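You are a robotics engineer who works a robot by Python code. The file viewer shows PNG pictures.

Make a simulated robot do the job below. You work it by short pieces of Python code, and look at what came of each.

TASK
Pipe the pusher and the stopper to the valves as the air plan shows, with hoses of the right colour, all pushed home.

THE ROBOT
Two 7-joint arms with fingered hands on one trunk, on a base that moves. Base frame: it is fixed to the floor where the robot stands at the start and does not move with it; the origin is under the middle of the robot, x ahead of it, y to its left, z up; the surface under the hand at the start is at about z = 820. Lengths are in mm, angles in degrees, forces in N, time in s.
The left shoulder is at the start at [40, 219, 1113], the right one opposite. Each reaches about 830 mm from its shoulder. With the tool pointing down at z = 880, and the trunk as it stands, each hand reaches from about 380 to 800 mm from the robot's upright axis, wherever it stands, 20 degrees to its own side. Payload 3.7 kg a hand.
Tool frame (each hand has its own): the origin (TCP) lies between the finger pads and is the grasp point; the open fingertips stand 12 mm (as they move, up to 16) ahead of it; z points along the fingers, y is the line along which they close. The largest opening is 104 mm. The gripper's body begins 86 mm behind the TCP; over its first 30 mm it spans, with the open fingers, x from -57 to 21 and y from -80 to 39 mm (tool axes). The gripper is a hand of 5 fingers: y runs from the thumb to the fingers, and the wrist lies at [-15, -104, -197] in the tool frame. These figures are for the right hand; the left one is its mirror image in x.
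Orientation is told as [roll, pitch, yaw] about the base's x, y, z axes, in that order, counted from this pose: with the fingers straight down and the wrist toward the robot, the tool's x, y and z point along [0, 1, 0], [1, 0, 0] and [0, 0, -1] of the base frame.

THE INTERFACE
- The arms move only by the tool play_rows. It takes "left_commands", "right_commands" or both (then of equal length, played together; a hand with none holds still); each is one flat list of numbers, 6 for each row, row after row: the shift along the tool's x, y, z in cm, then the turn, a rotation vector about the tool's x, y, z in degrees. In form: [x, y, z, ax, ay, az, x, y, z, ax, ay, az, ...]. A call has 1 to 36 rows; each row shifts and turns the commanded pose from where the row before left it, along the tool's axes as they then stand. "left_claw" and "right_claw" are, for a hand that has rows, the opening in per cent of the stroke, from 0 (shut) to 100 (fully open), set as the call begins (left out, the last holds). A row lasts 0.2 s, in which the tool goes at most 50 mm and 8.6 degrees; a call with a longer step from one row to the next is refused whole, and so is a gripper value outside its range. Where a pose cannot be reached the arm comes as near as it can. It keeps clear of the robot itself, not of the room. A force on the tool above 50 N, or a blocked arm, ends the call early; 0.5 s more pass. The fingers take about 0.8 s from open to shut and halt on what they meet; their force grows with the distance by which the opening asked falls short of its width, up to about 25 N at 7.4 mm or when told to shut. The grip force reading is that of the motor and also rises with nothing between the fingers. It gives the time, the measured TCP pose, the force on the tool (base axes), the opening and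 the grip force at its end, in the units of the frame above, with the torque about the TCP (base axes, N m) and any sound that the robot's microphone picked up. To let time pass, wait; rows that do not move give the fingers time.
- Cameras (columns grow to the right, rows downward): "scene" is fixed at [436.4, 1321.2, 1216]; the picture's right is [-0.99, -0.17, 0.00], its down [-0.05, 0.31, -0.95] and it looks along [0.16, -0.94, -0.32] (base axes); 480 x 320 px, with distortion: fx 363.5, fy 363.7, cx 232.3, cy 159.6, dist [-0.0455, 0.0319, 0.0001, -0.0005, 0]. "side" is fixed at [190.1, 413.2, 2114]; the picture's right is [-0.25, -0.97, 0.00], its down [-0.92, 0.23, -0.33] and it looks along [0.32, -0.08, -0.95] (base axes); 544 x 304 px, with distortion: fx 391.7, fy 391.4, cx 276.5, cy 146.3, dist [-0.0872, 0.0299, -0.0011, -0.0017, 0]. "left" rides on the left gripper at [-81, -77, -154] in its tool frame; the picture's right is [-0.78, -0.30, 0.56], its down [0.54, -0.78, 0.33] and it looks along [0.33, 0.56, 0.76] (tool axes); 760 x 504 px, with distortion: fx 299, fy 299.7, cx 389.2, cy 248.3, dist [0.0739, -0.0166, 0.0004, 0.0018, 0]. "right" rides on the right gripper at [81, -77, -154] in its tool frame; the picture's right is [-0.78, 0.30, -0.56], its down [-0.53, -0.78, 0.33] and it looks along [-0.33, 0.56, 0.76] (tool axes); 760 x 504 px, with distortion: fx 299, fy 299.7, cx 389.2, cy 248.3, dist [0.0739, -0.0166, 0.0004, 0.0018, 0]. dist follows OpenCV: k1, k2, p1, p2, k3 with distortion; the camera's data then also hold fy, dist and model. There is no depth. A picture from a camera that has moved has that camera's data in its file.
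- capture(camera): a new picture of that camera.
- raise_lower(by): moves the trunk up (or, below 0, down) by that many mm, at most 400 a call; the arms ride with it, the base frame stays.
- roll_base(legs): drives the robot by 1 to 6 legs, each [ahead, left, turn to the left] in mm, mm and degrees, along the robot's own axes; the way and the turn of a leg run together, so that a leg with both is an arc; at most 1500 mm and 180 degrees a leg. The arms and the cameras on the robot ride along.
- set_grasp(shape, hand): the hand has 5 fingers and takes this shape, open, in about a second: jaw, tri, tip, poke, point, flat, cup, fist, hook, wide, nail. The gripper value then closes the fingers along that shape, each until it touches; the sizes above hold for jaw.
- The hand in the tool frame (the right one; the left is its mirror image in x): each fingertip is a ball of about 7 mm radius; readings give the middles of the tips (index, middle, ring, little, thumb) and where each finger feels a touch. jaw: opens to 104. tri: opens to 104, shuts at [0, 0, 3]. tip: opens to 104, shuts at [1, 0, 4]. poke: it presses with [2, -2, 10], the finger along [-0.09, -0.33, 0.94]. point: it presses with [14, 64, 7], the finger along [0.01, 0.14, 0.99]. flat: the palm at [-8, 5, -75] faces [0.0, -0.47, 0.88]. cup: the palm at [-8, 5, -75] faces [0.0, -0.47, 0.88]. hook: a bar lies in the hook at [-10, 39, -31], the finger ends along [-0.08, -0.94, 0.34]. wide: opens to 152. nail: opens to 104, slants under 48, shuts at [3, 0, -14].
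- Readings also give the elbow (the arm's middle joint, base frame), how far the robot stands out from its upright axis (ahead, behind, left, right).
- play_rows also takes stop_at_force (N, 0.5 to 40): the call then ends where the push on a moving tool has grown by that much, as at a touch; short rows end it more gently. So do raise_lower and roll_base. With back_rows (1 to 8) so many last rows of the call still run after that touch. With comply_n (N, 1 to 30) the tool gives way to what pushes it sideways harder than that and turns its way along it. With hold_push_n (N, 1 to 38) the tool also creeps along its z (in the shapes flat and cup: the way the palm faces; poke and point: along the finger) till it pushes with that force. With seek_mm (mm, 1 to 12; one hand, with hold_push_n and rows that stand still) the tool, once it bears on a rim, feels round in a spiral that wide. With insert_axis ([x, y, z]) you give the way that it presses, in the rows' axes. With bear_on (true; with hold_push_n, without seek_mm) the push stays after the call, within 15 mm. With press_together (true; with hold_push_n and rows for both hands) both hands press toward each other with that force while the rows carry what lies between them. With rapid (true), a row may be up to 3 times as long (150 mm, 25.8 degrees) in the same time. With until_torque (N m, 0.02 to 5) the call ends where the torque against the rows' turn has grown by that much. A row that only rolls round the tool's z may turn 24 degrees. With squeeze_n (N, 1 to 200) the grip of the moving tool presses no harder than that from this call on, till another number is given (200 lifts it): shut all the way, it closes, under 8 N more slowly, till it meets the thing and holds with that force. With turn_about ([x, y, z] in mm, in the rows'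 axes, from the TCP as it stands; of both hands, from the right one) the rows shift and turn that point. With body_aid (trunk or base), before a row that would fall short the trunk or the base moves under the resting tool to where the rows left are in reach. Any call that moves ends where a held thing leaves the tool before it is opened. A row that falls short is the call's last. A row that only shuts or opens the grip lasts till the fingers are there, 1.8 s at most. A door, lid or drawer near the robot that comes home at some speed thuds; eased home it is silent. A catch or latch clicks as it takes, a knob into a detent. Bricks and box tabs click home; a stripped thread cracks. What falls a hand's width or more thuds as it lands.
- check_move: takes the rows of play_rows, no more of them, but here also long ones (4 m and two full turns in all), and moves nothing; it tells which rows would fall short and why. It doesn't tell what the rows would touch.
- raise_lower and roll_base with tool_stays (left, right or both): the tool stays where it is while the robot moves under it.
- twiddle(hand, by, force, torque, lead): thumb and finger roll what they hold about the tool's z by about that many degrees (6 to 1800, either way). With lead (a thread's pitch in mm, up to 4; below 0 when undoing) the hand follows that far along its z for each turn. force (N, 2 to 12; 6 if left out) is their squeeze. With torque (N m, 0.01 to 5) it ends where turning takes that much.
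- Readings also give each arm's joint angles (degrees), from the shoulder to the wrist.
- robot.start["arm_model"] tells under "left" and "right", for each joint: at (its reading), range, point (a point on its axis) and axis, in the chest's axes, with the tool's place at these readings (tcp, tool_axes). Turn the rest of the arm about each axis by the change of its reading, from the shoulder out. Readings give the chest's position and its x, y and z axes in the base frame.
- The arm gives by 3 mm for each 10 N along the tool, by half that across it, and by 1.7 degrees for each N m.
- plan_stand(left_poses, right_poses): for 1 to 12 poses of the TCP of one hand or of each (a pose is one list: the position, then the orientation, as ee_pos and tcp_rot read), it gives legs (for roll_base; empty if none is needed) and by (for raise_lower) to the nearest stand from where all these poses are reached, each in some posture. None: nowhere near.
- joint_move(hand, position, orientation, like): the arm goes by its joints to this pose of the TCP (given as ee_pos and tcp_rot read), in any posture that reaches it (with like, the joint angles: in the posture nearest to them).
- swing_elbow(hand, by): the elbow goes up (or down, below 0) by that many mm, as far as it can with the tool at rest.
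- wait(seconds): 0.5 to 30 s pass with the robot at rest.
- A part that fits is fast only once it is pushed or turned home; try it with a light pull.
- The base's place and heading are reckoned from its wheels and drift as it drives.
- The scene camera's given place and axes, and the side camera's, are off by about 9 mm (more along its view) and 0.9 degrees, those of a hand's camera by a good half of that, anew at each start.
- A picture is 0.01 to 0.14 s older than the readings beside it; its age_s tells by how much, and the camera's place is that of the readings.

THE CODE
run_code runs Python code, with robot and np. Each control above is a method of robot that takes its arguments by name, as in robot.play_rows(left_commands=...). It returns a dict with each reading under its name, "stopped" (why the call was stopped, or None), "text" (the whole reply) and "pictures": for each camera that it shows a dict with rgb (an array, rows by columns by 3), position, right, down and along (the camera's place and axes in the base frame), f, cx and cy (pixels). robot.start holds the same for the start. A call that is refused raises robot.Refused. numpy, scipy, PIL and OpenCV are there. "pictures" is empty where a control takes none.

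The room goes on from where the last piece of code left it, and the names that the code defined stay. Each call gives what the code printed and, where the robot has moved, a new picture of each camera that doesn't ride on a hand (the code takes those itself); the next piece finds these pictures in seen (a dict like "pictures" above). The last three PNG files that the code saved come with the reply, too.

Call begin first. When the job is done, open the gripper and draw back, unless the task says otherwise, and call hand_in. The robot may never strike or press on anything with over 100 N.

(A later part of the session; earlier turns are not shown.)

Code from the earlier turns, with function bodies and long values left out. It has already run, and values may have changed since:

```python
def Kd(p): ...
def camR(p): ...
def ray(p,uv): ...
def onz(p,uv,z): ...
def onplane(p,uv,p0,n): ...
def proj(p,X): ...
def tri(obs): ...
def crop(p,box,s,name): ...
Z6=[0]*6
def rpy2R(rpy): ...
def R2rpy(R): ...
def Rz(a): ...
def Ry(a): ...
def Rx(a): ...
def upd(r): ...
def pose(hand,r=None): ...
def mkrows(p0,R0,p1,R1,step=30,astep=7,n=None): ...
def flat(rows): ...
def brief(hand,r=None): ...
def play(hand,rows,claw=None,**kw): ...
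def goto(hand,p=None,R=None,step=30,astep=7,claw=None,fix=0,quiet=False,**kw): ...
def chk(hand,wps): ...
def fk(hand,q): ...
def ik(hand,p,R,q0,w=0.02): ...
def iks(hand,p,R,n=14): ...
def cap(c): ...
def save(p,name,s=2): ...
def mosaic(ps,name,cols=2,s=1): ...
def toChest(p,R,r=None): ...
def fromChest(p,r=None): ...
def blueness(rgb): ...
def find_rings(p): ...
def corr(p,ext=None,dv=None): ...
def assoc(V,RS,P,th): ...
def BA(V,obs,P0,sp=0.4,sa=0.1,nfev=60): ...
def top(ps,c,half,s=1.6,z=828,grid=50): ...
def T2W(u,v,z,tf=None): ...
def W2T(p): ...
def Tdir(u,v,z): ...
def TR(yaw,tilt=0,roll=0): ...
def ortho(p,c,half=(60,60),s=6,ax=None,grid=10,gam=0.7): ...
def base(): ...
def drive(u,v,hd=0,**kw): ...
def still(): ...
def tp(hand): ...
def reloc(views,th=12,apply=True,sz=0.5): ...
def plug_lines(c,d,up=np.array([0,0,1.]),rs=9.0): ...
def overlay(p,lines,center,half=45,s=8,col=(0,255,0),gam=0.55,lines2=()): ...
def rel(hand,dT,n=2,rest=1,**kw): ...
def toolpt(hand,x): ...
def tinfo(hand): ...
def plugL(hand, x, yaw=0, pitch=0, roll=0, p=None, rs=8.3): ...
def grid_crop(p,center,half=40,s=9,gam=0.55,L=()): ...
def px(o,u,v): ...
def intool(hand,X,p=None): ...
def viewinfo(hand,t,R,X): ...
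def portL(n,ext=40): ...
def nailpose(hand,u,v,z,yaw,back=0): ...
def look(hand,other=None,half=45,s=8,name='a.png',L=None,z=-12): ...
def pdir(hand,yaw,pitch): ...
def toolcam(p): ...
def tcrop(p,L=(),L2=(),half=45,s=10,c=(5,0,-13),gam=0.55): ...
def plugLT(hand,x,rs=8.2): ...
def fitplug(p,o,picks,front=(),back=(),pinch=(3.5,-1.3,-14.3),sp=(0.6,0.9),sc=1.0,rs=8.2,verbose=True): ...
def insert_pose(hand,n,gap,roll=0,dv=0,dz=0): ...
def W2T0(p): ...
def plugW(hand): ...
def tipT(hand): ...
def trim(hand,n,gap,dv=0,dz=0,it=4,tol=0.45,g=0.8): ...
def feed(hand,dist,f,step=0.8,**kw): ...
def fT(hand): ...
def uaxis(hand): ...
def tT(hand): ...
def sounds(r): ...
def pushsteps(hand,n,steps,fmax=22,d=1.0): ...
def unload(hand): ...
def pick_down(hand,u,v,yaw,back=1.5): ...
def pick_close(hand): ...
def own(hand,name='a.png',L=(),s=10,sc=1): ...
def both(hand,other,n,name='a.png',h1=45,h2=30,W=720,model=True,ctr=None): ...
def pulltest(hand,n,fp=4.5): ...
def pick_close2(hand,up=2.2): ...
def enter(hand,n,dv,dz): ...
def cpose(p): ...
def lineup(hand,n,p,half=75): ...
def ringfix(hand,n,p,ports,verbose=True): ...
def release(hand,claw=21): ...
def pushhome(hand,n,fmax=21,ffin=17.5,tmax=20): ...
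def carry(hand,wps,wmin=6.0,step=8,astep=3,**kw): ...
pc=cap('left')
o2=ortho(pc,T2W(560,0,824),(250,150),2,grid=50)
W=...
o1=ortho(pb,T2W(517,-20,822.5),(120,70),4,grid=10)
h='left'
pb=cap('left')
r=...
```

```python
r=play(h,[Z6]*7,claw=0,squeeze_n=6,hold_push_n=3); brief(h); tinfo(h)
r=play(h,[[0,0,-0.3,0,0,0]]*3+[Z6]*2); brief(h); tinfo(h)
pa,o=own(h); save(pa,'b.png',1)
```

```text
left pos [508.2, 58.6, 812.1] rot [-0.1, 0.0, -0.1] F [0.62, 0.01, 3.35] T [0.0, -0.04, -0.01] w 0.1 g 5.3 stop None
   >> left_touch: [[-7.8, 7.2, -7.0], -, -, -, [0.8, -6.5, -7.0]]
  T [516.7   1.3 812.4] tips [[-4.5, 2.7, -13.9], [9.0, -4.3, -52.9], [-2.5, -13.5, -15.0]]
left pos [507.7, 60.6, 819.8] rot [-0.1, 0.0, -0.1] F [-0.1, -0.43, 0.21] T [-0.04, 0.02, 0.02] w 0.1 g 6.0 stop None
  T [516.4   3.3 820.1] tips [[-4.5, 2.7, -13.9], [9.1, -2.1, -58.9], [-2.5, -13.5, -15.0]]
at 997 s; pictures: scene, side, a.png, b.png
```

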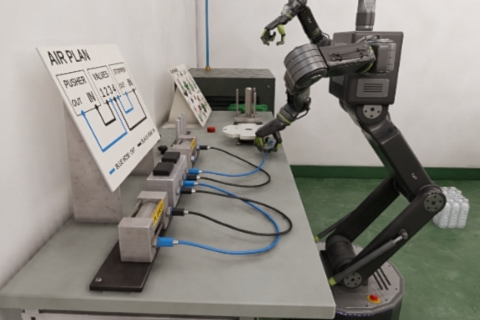

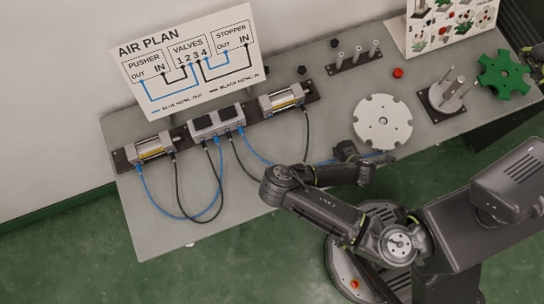

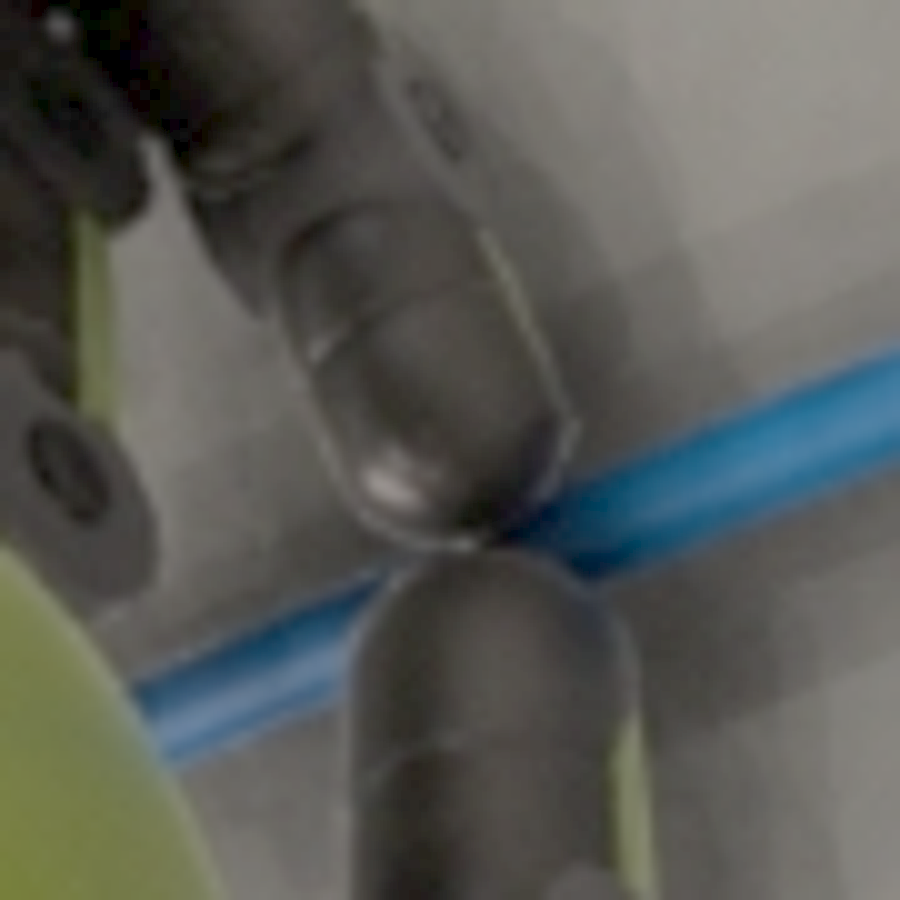

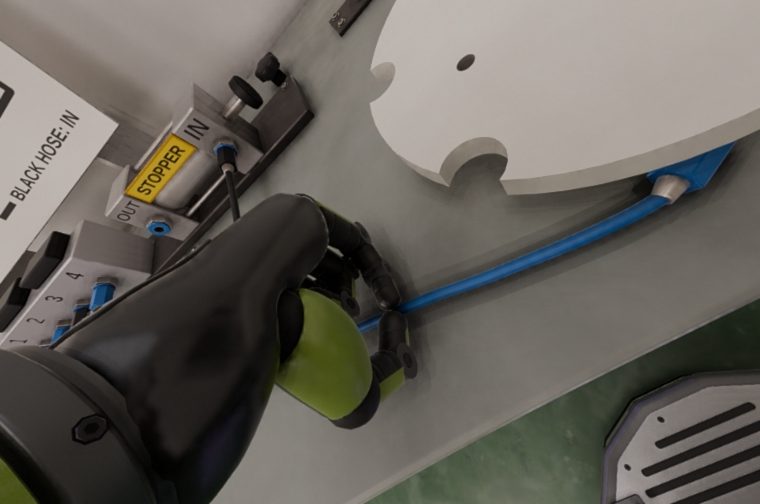

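```python
r=goto(h,*nailpose(h,519,40,821,-5),step=6,stop_at_force=6); still()
pa=cap(h); save(pa,'b.png',1)
o1=ortho(pa,T2W(517,-40,824),(160,70),3,grid=10); mosaic([o1],'a.png',cols=1); print(tp('left'))
```

```text
left pos [506.8, 99.2, 822.3] rot [0.1, -0.4, 0.8] F [0.3, -0.2, 0.3] T [0.01, -0.01, 0.0] w 0.1 g 5.4 stop None
[519.4  41.7 822.4]
at 1000 s; pictures: scene, side, b.png, a.png
```

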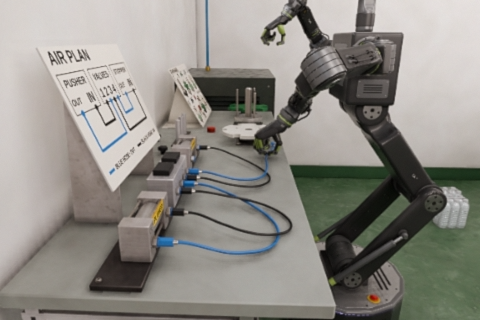

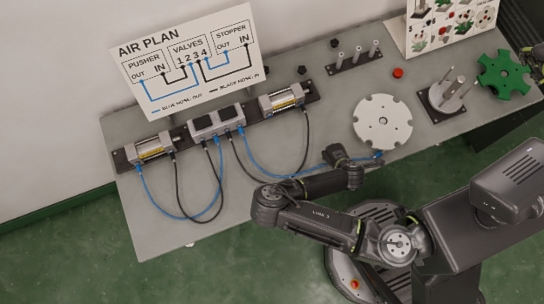

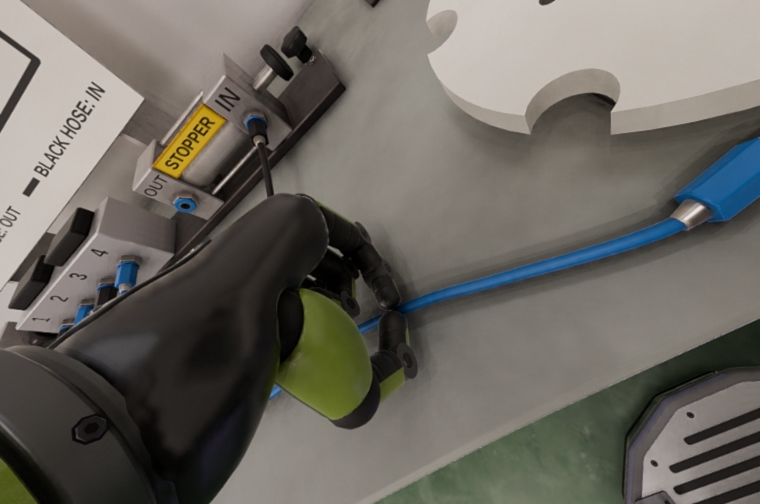

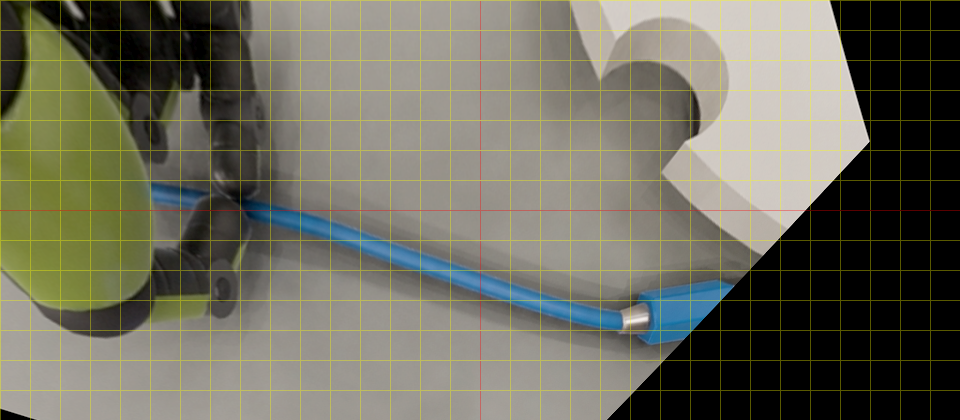

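```python
r=goto(h,*nailpose(h,527,90,824,3),step=6,astep=2,stop_at_force=6)
if not r['stopped']: r=goto(h,*nailpose(h,535,125,834,12),step=6,astep=2,stop_at_force=6)
still()
pa=cap(h); save(pa,'b.png',1)
o1=ortho(pa,T2W(540,50,826),(160,100),3,grid=10); mosaic([o1],'a.png',cols=1); print(tp('left'))
```

```text
left pos [509.1, 149.2, 824.4] rot [0.3, 0.4, 8.7] F [0.3, 0.6, -0.4] T [0.01, 0.03, 0.02] w 0.1 g 6.1 stop None
left pos [513.7, 187.0, 833.1] rot [0.0, -0.4, 17.8] F [0.2, -0.5, 0.4] T [-0.01, 0.03, 0.03] w 0.1 g 6.0 stop None
[535.1 128.5 833.3]
at 1006 s; pictures: scene, side, b.png, a.png
```

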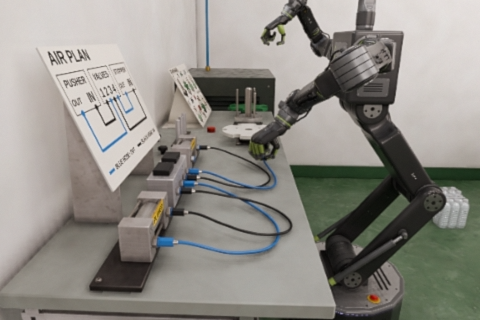

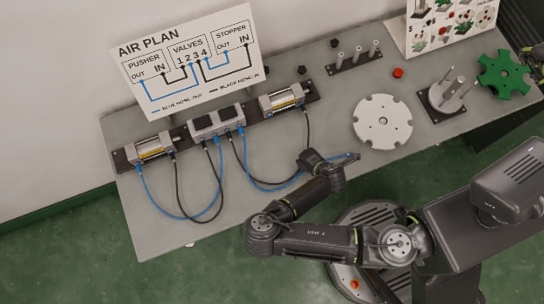

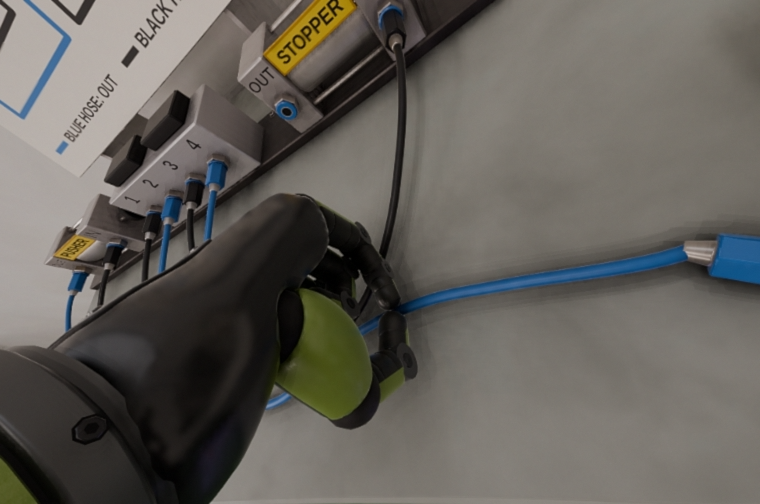

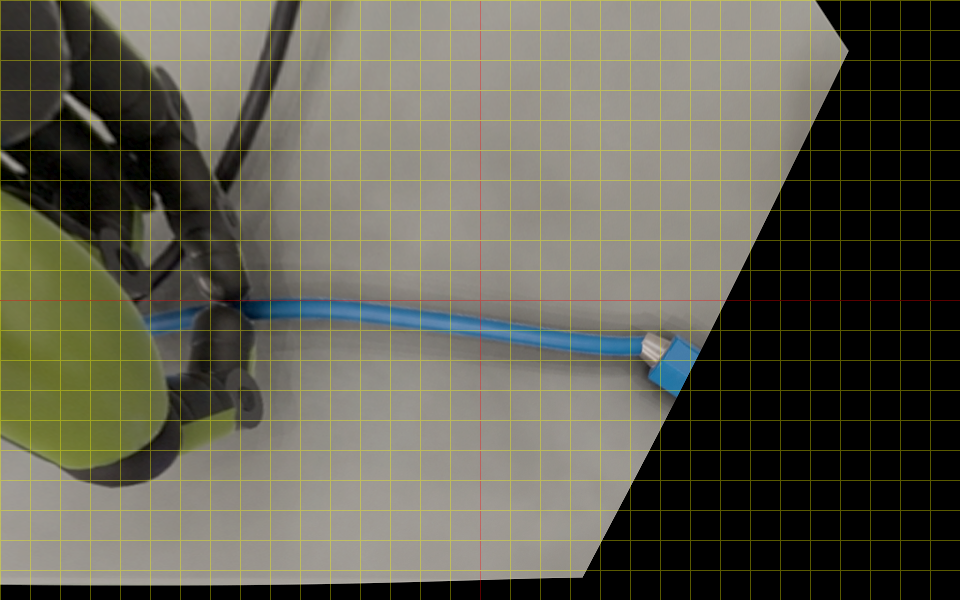

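```python
r=goto(h,*nailpose(h,530,185,836,17),step=5,astep=2,stop_at_force=6)
still()
pa=cap(h); save(pa,'b.png',1)
o1=ortho(pa,T2W(540,100,826),(160,100),3,grid=10); mosaic([o1],'a.png',cols=1); print(tp('left'))
```

```text
left pos [502.1, 245.6, 834.5] rot [-0.2, 0.0, 22.8] F [-0.4, -0.1, 0.6] T [0.0, -0.01, 0.03] w 0.1 g 6.0 stop None
[529.9 187.8 835.1]
at 1009 s; pictures: scene, side, b.png, a.png
```

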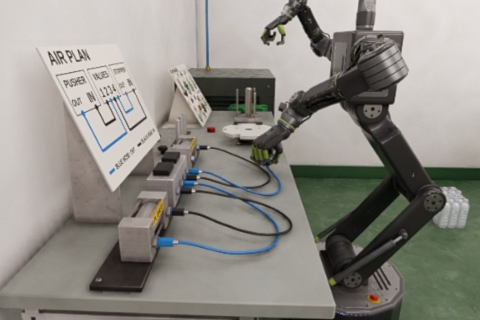

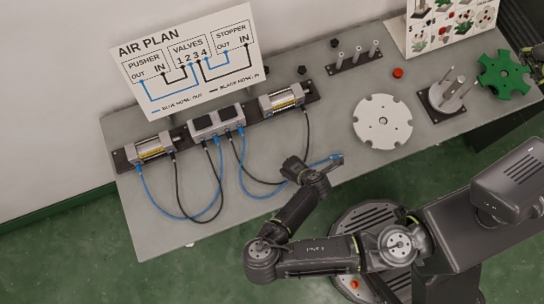

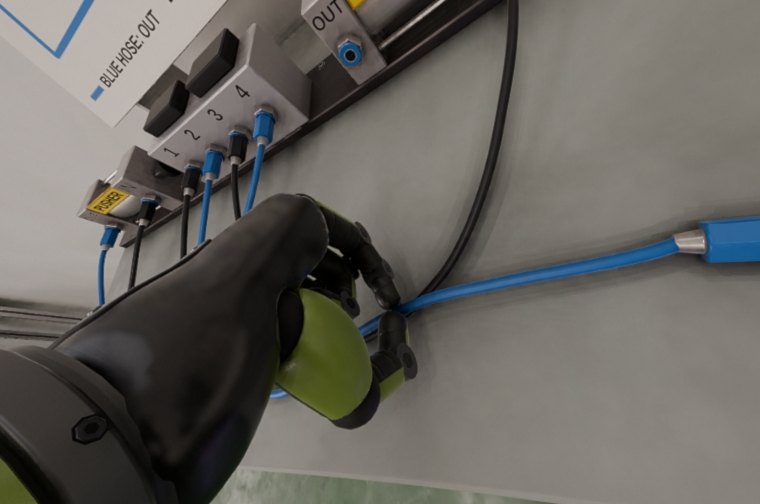

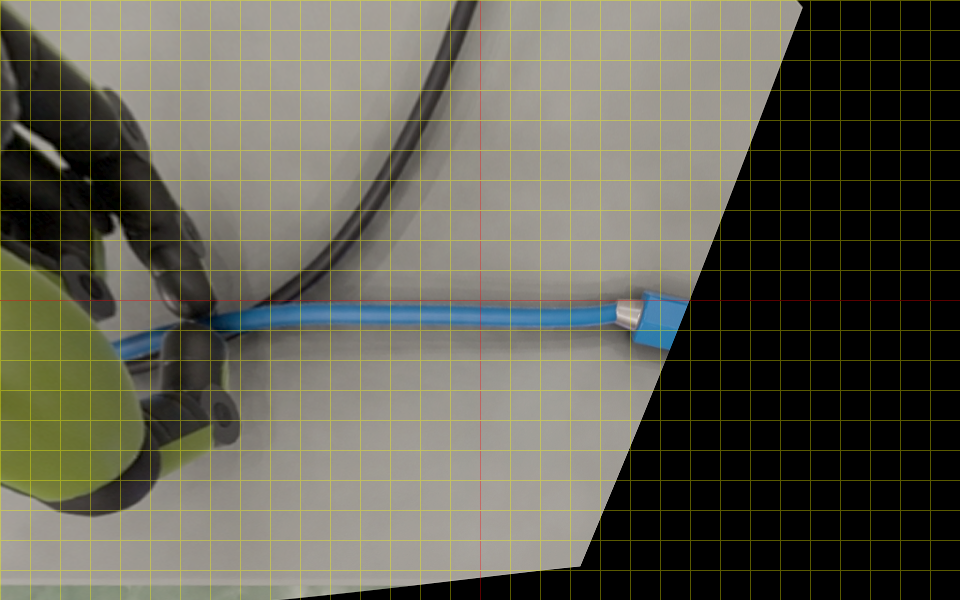

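```python
r=goto(h,*nailpose(h,532,185,827,17),step=3,astep=2,stop_at_force=3)
r=play(h,[Z6]*5,claw=18); brief(h)
pa=cap(h); save(pa,'c.png',1)
r=rel(h,(0,0,50),n=8,rest=1,stop_at_force=5); brief(h)
r=goto(h,*nailpose(h,532,85,885,-5),step=20,astep=5); still()
pa=cap(h); save(pa,'b.png',1)
o1=ortho(pa,T2W(540,50,826.7),(100,80),5,grid=10); mosaic([o1],'a.png',cols=1); print(tp('left'))
```

```text
left pos [505.4, 245.7, 826.2] rot [-0.2, 0.0, 22.8] F [-0.2, -0.4, -1.1] T [0.03, -0.03, 0.01] w 0.1 g 6.1 stop None
left pos [505.6, 245.5, 826.5] rot [0.1, 0.5, 22.9] F [0.01, 0.19, 0.01] T [-0.03, -0.01, 0.0] w 19.2 g 0.1 stop None
left pos [503.8, 244.7, 875.3] rot [0.0, 0.5, 22.9] F [-0.2, 0.9, -0.4] T [-0.01, -0.01, 0.01] w 19.2 g 0.0 stop None
left pos [515.8, 146.2, 884.7] rot [0.0, -0.4, 0.7] F [-0.4, 0.4, -0.4] T [0.0, 0.05, -0.03] w 19.2 g 0.1 stop None
[533.1  87.5 885.3]
at 1016 s; pictures: scene, side, c.png, b.png, a.png
```

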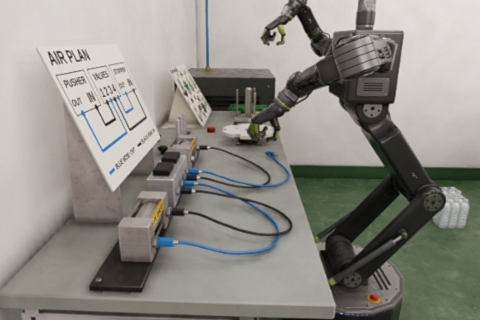

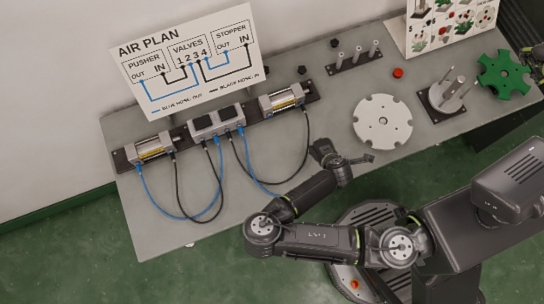

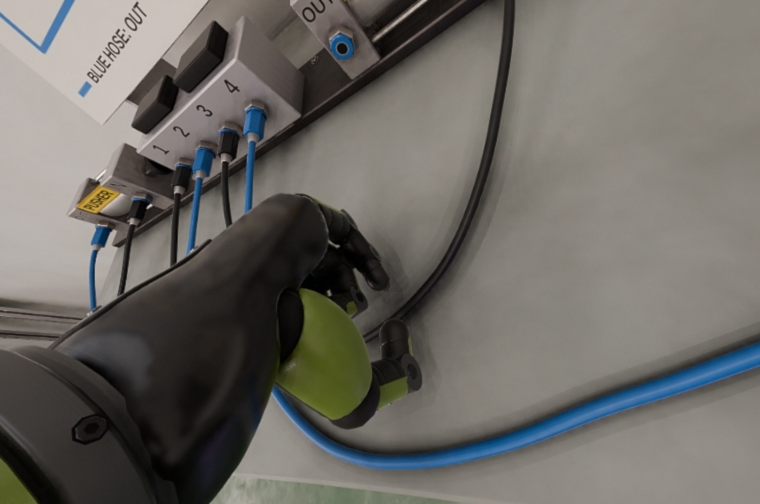

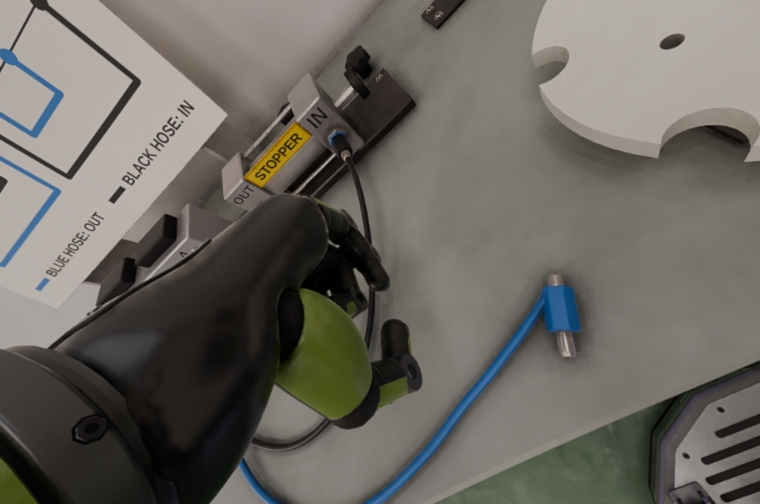

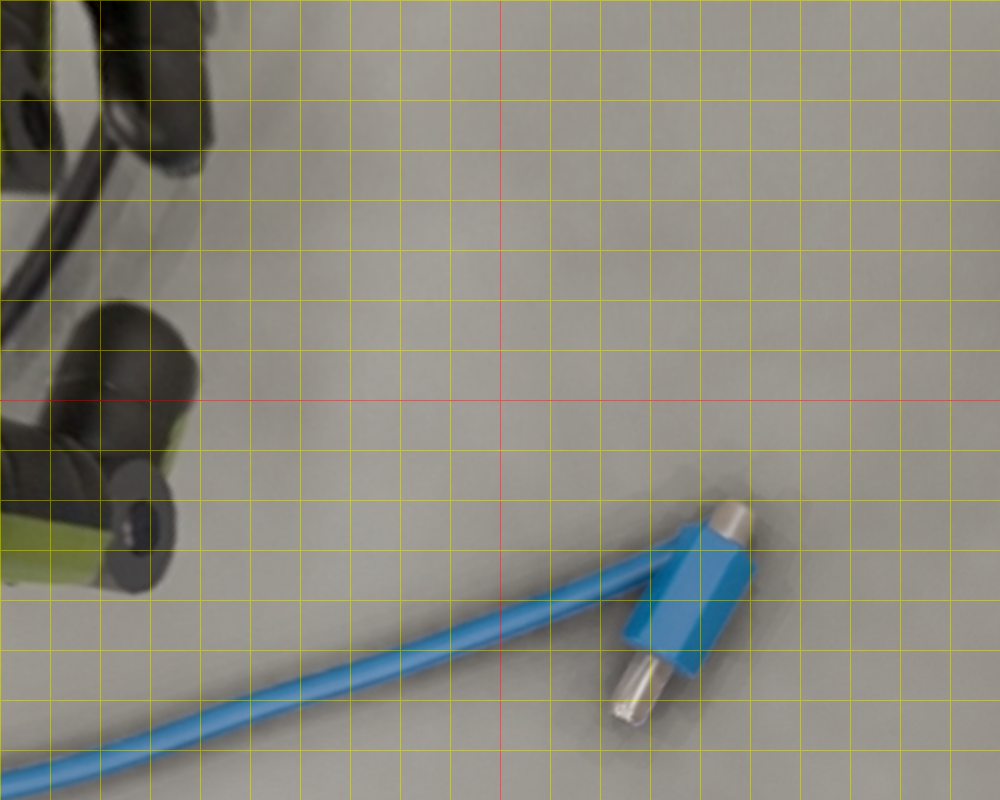

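```python
W=[nailpose(h,491,60,850,20),nailpose(h,491,60,815,20),nailpose(h,539,36,820,20),nailpose(h,559,46,820,22),nailpose(h,515,85,820,30)]
print(chk(h,W))
r=goto(h,*W[0],step=12,stop_at_force=5); still()
pa=cap(h); save(pa,'b.png',1)
o1=ortho(pa,T2W(490,50,823),(80,60),6,grid=10); mosaic([o1],'a.png',cols=1); print(tp('left'))
```

```text
every row is in reach
left fingertips at the last pose, as now bent (base frame): [[512.0, 151.0, 834.0], [489.0, 148.0, 867.0], [477.0, 160.0, 876.0], [469.0, 168.0, 882.0], [484.0, 132.0, 835.0]]
None
left pos [475.2, 116.5, 850.7] rot [-0.1, 0.2, 26.0] F [1.0, 0.1, 0.9] T [-0.02, 0.01, -0.02] w 19.2 g 0.2 stop None
[489.7  62.1 850.8]
at 1020 s; pictures: scene, side, b.png, a.png
```

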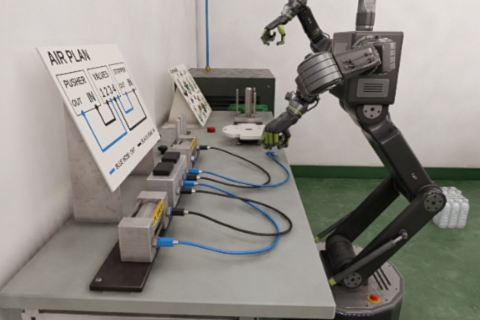

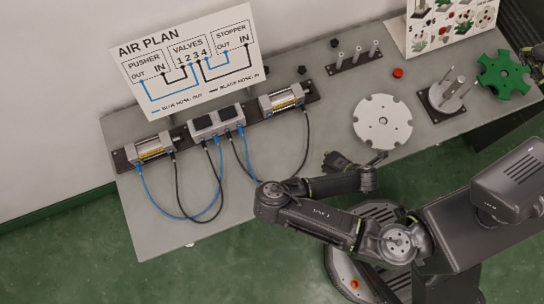

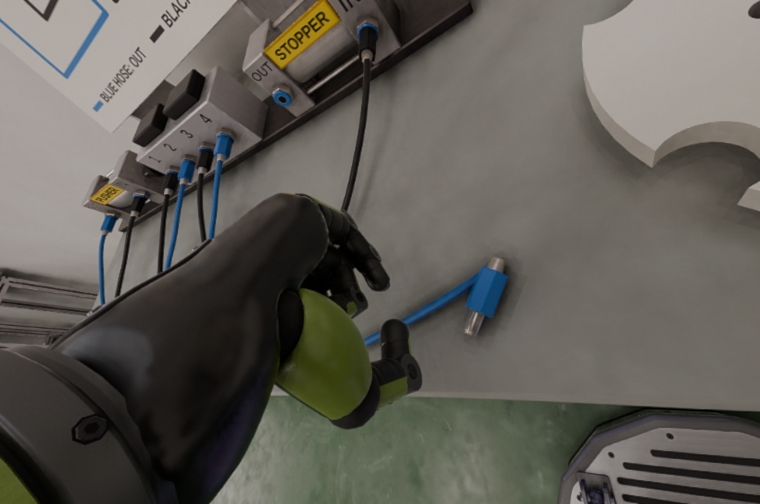

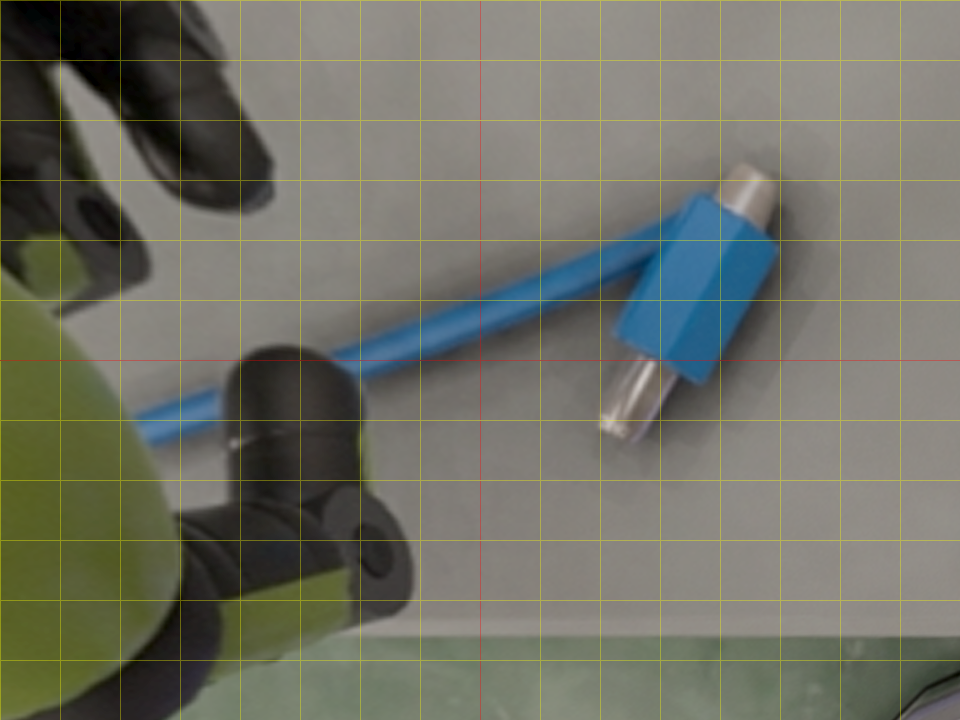

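```python
def hosepinch(h,u,v,yaw):
    r=goto(h,*nailpose(h,u,v,830,yaw),step=5,stop_at_force=4,claw=18,quiet=True)
    if r['stopped']: brief(h); return False
    r=goto(h,*nailpose(h,u,v,817,yaw),step=3,stop_at_force=4,quiet=True)
    if r['stopped']: brief(h); return False
    r=play(h,[Z6]*9,hold_push_n=3); brief(h); tinfo(h)
    r=play(h,[Z6]*7,claw=0,squeeze_n=6,hold_push_n=3); brief(h); tinfo(h)
    r=play(h,[[0,0,-0.3,0,0,0]]*2+[Z6]*2); brief(h); tinfo(h); return True
ok=hosepinch(h,494,60,20)
pa=cap(h); save(pa,'b.png',1)
```

```text
left pos [478.8, 119.6, 812.7] rot [0.3, -0.5, 25.5] F [0.06, -0.03, 2.13] T [-0.05, -0.01, 0.03] w 18.5 g 0.0 stop None
   >> left_touch: [[-5.5, 12.4, -7.0], -, -, -, [-1.9, -17.8, -7.6]]
  T [493.6  64.9 813. ] tips [[-2.5, 15.8, -14.1], [8.2, -4.1, -47.0], [-2.2, -17.2, -15.3]]
left pos [479.5, 119.1, 813.4] rot [0.3, -0.4, 25.5] F [0.78, 0.37, 3.61] T [0.01, 0.01, 0.03] w 0.2 g 5.8 stop None
   >> left_touch: [[-6.8, 9.5, -6.6], -, -, -, [0.7, -5.0, -5.7]]
  T [494.3  64.4 813.7] tips [[-4.1, 6.4, -12.6], [7.9, -3.6, -52.2], [-3.0, -10.1, -14.4]]
left pos [477.3, 118.4, 819.6] rot [0.3, -0.4, 25.5] F [0.17, 0.49, -0.3] T [0.01, 0.01, -0.05] w 0.2 g 6.3 stop None
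  T [492.   63.9 819.9] tips [[-4.1, 6.4, -12.6], [8.1, -2.6, -57.7], [-3.0, -10.1, -14.4]]
at 1028 s; pictures: scene, side, b.png
```

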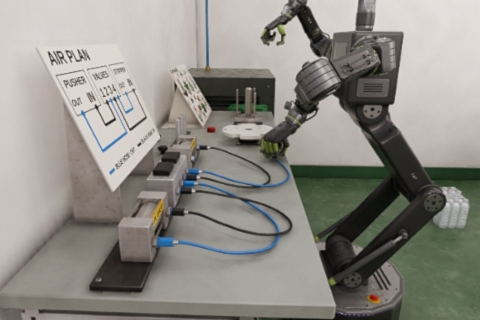

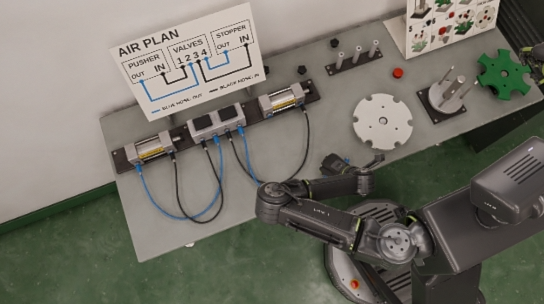

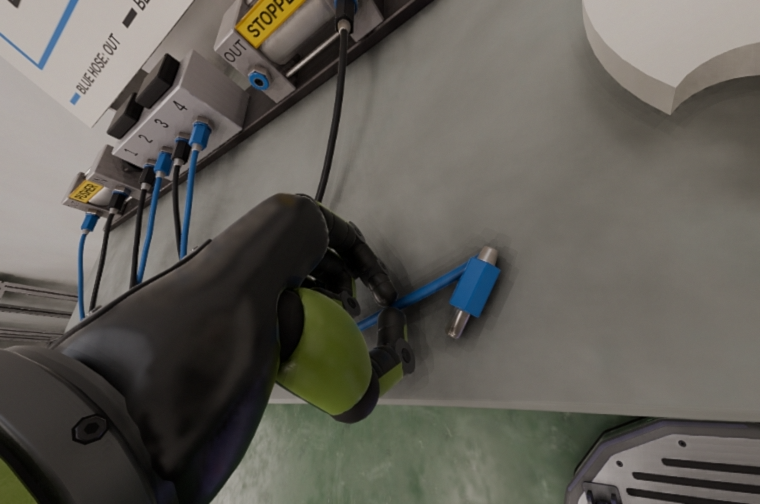

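```python
ims=[]
for (u,v,y) in [(535,42,20),(560,48,22),(562,72,24)]:
    r=goto(h,*nailpose(h,u,v,819,y),step=5,astep=2,stop_at_force=5); still()
    pa=cap(h); ims.append(ortho(pa,T2W(550,20,826.7),(80,80),3,grid=10))
    if r['stopped']: break
mosaic(ims,'a.png',cols=3); save(pa,'b.png',1)
```

```text
left pos [523.8, 103.4, 818.2] rot [0.2, 0.3, 26.0] F [0.3, 0.3, -0.6] T [-0.01, -0.01, -0.02] w 0.2 g 6.0 stop None
left pos [545.5, 112.2, 820.0] rot [-0.1, 0.1, 27.5] F [0.0, 0.0, -0.3] T [0.03, 0.01, 0.0] w 0.2 g 5.3 stop None
left pos [545.7, 135.5, 818.8] rot [-0.1, -0.1, 30.3] F [0.0, 0.3, 0.1] T [-0.02, -0.02, -0.03] w 0.2 g 5.7 stop None
at 1035 s; pictures: scene, side, a.png, b.png
```

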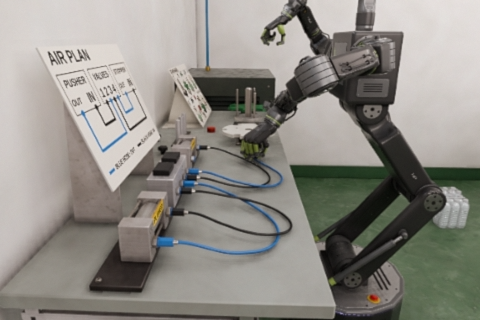

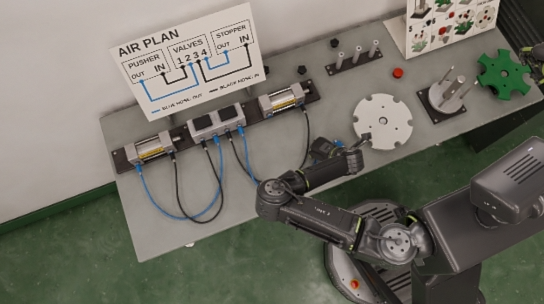

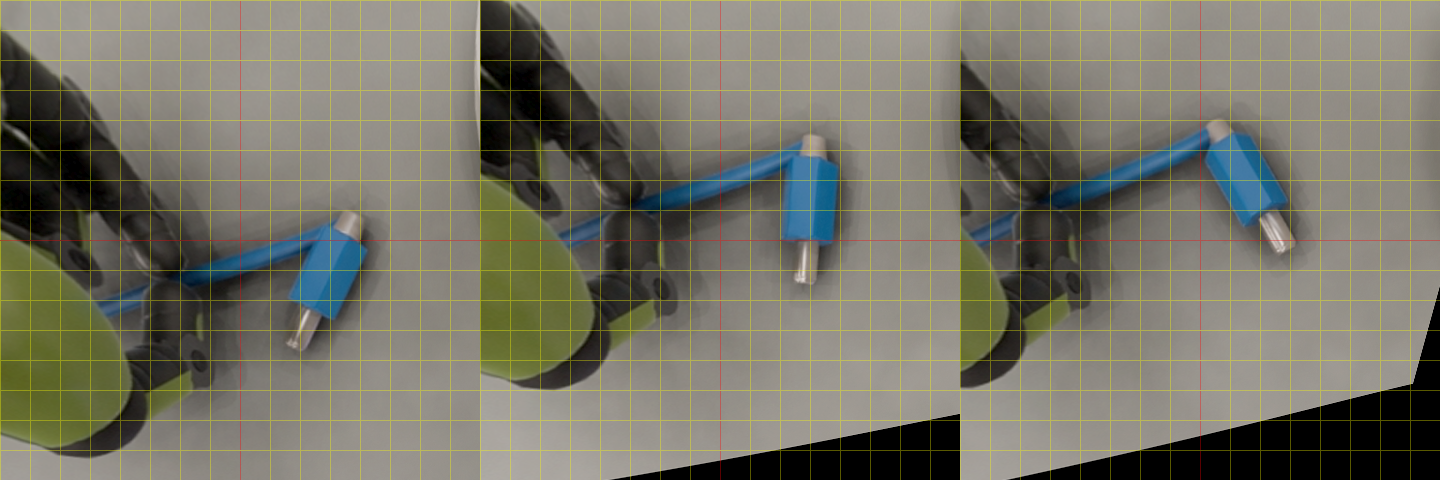

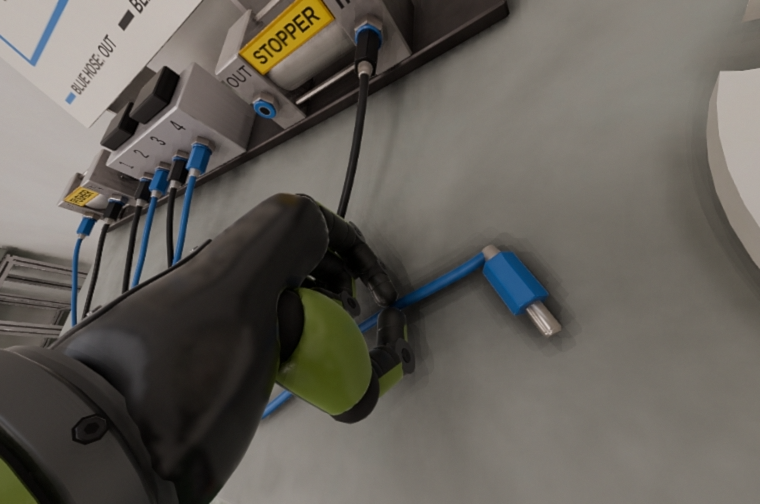

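```python
ims=[]
for (u,v,y) in [(551,94,25),(532,104,27),(517,100,28)]:
    r=goto(h,*nailpose(h,u,v,819,y),step=5,astep=2,stop_at_force=5); still()
    pa=cap(h); ims.append(ortho(pa,T2W(550,50,826.7),(80,80),3,grid=10))
    if r['stopped']: break
mosaic(ims,'a.png',cols=3); save(pa,'b.png',1)
```

```text
left pos [532.0, 157.5, 818.1] rot [0.0, -0.1, 30.7] F [0.2, -0.9, 0.2] T [-0.01, 0.02, 0.01] w 0.2 g 6.1 stop None
left pos [510.2, 164.6, 818.9] rot [0.1, 0.0, 32.7] F [0.3, -0.1, 0.0] T [-0.02, -0.01, -0.01] w 0.2 g 5.7 stop None
left pos [498.8, 159.0, 818.7] rot [0.2, 0.0, 33.6] F [-0.2, -0.3, 0.3] T [0.02, 0.01, 0.0] w 0.2 g 6.2 stop None
at 1041 s; pictures: scene, side, a.png, b.png
```

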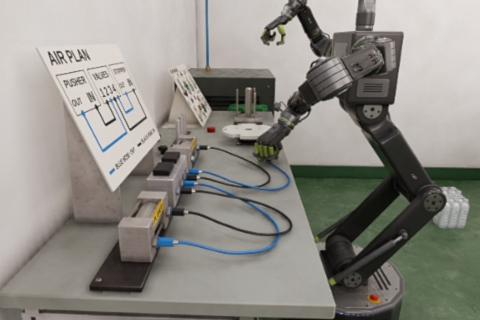

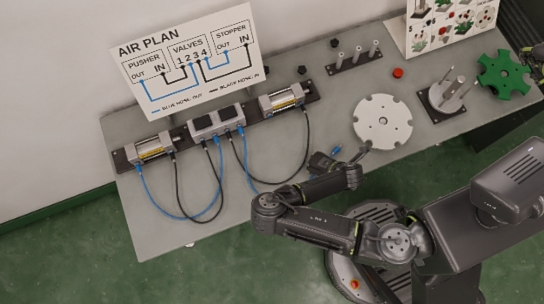

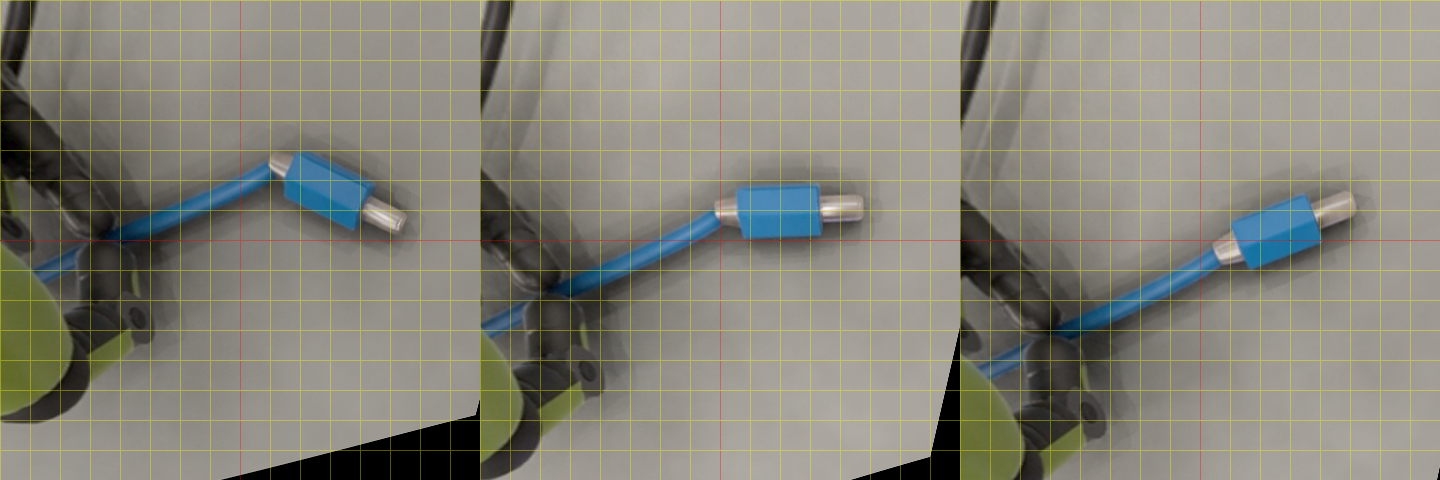

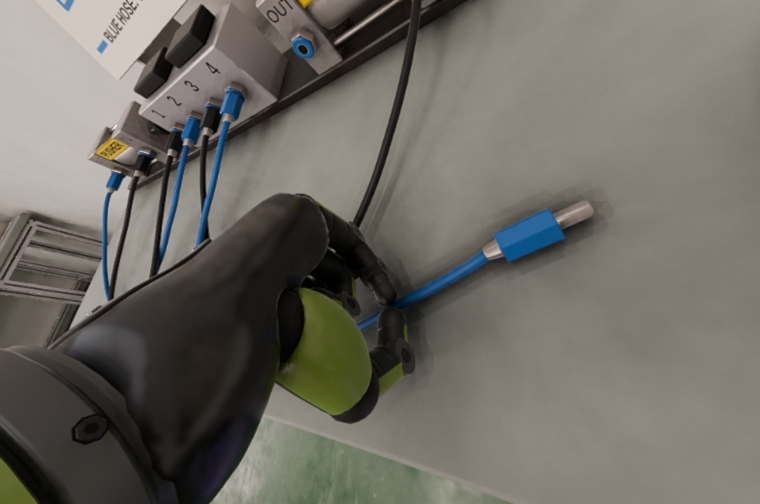

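```python
ims=[]
r=goto(h,*nailpose(h,499,90,818,29),step=4,astep=2,stop_at_force=5); still()
pa=cap(h); ims.append(ortho(pa,T2W(530,50,826.7),(80,80),3,grid=10))
r=play(h,[Z6]*8,hold_push_n=2); brief(h); tinfo(h)
r=play(h,[Z6]*6,claw=8); brief(h); tinfo(h)
r=upd(robot.wait(seconds=1))
pa=cap(h); ims.append(ortho(pa,T2W(530,50,826.7),(80,80),3,grid=10))
mosaic(ims,'a.png',cols=2); save(pa,'b.png',1)
```

```text
left pos [481.3, 147.7, 817.7] rot [-0.4, -0.2, 35.2] F [-0.2, 0.2, 0.1] T [0.0, 0.0, 0.0] w 0.2 g 6.0 stop None
left pos [480.6, 146.0, 814.2] rot [-0.4, -0.2, 35.2] F [-0.26, -0.01, 0.0] T [0.02, 0.03, -0.02] w 0.2 g 5.6 stop None
   >> left_touch: [[-7.4, 9.9, -6.3], -, -, -, [1.8, -4.9, -6.1]]
  T [498.1  91.  814.5] tips [[-4.1, 6.4, -12.6], [8.1, -2.6, -57.7], [-3.0, -10.1, -14.4]]
left pos [480.2, 146.3, 813.7] rot [-0.3, -0.2, 35.2] F [-0.02, 0.09, 0.51] T [0.01, -0.05, 0.0] w 9.3 g 0.1 stop None
   >> left_touch: [[-6.2, 16.0, -6.4], -, -, -, -]
  T [497.7  91.4 814. ] tips [[-2.9, 11.9, -14.5], [9.3, -4.2, -46.5], [-2.6, -11.6, -15.3]]
at 1048 s; pictures: scene, side, a.png, b.png
```

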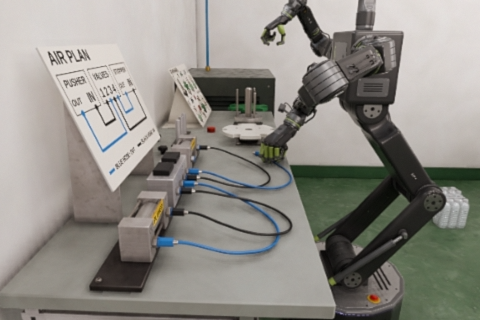

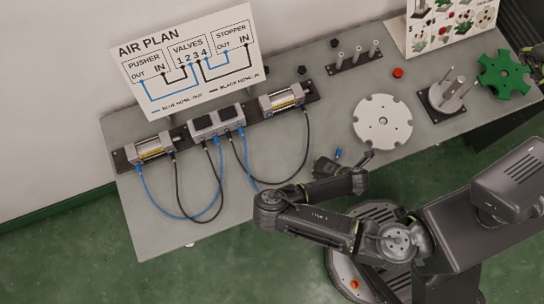

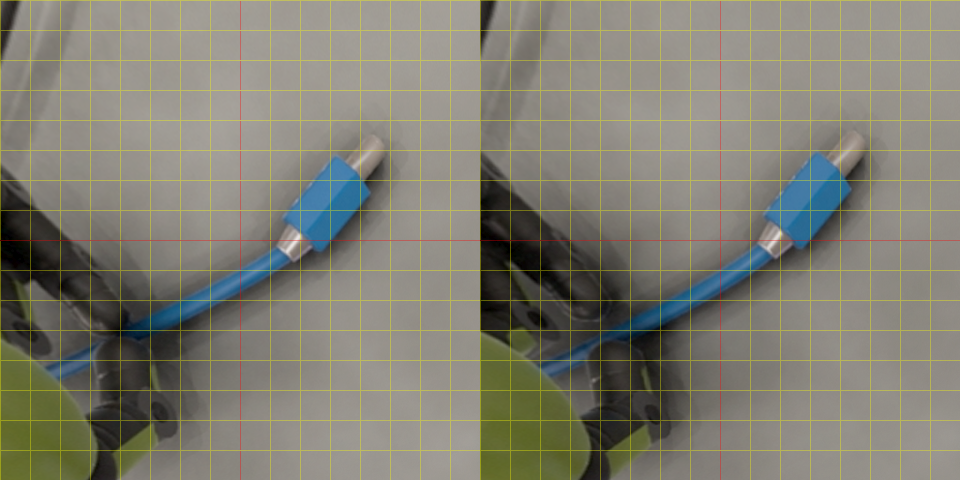

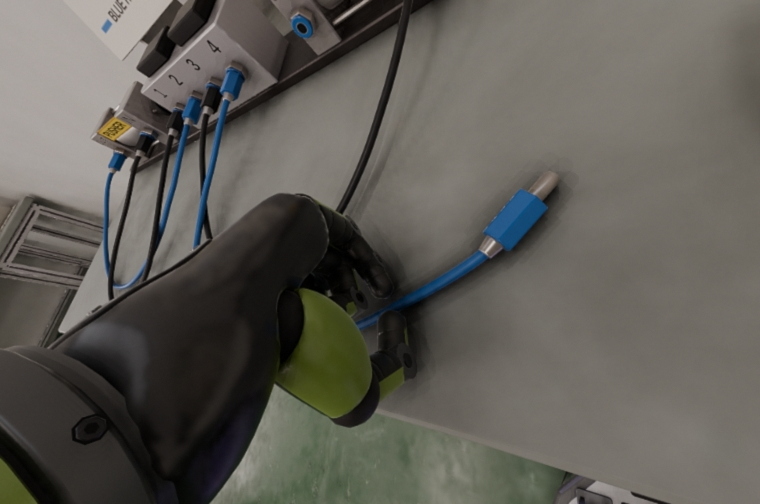

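```python
r=play(h,[Z6]*4,claw=13); r=play(h,[Z6]*4,claw=19); still()
pa=cap(h); ims=[ortho(pa,T2W(530,50,826.7),(80,80),3,grid=10)]
r=rel(h,(0,0,12),n=5,rest=1,stop_at_force=5); r=rel(h,(0,0,35),n=5,rest=1,stop_at_force=5); brief(h)
r=goto(h,*nailpose(h,525,38,865,48),step=12,astep=4,claw=27); still()
pa=cap(h); ims.append(ortho(pa,T2W(530,50,826.7),(80,80),3,grid=10))
mosaic(ims,'c.png',cols=2); save(pa,'b.png',1)
mosaic([ortho(pa,T2W(540,20,826.7),(45,45),10,grid=10)],'a.png',cols=1)
```

```text
left pos [480.1, 145.8, 860.6] rot [-0.3, -0.2, 35.2] F [0.7, -0.3, -0.6] T [-0.01, 0.01, 0.01] w 20.1 g 0.1 stop None
left pos [510.3, 99.3, 863.6] rot [0.1, 0.2, 53.9] F [0.7, 0.2, -0.3] T [-0.03, 0.03, 0.01] w 27.8 g 0.0 stop None
at 1056 s; pictures: scene, side, c.png, b.png, a.png
```

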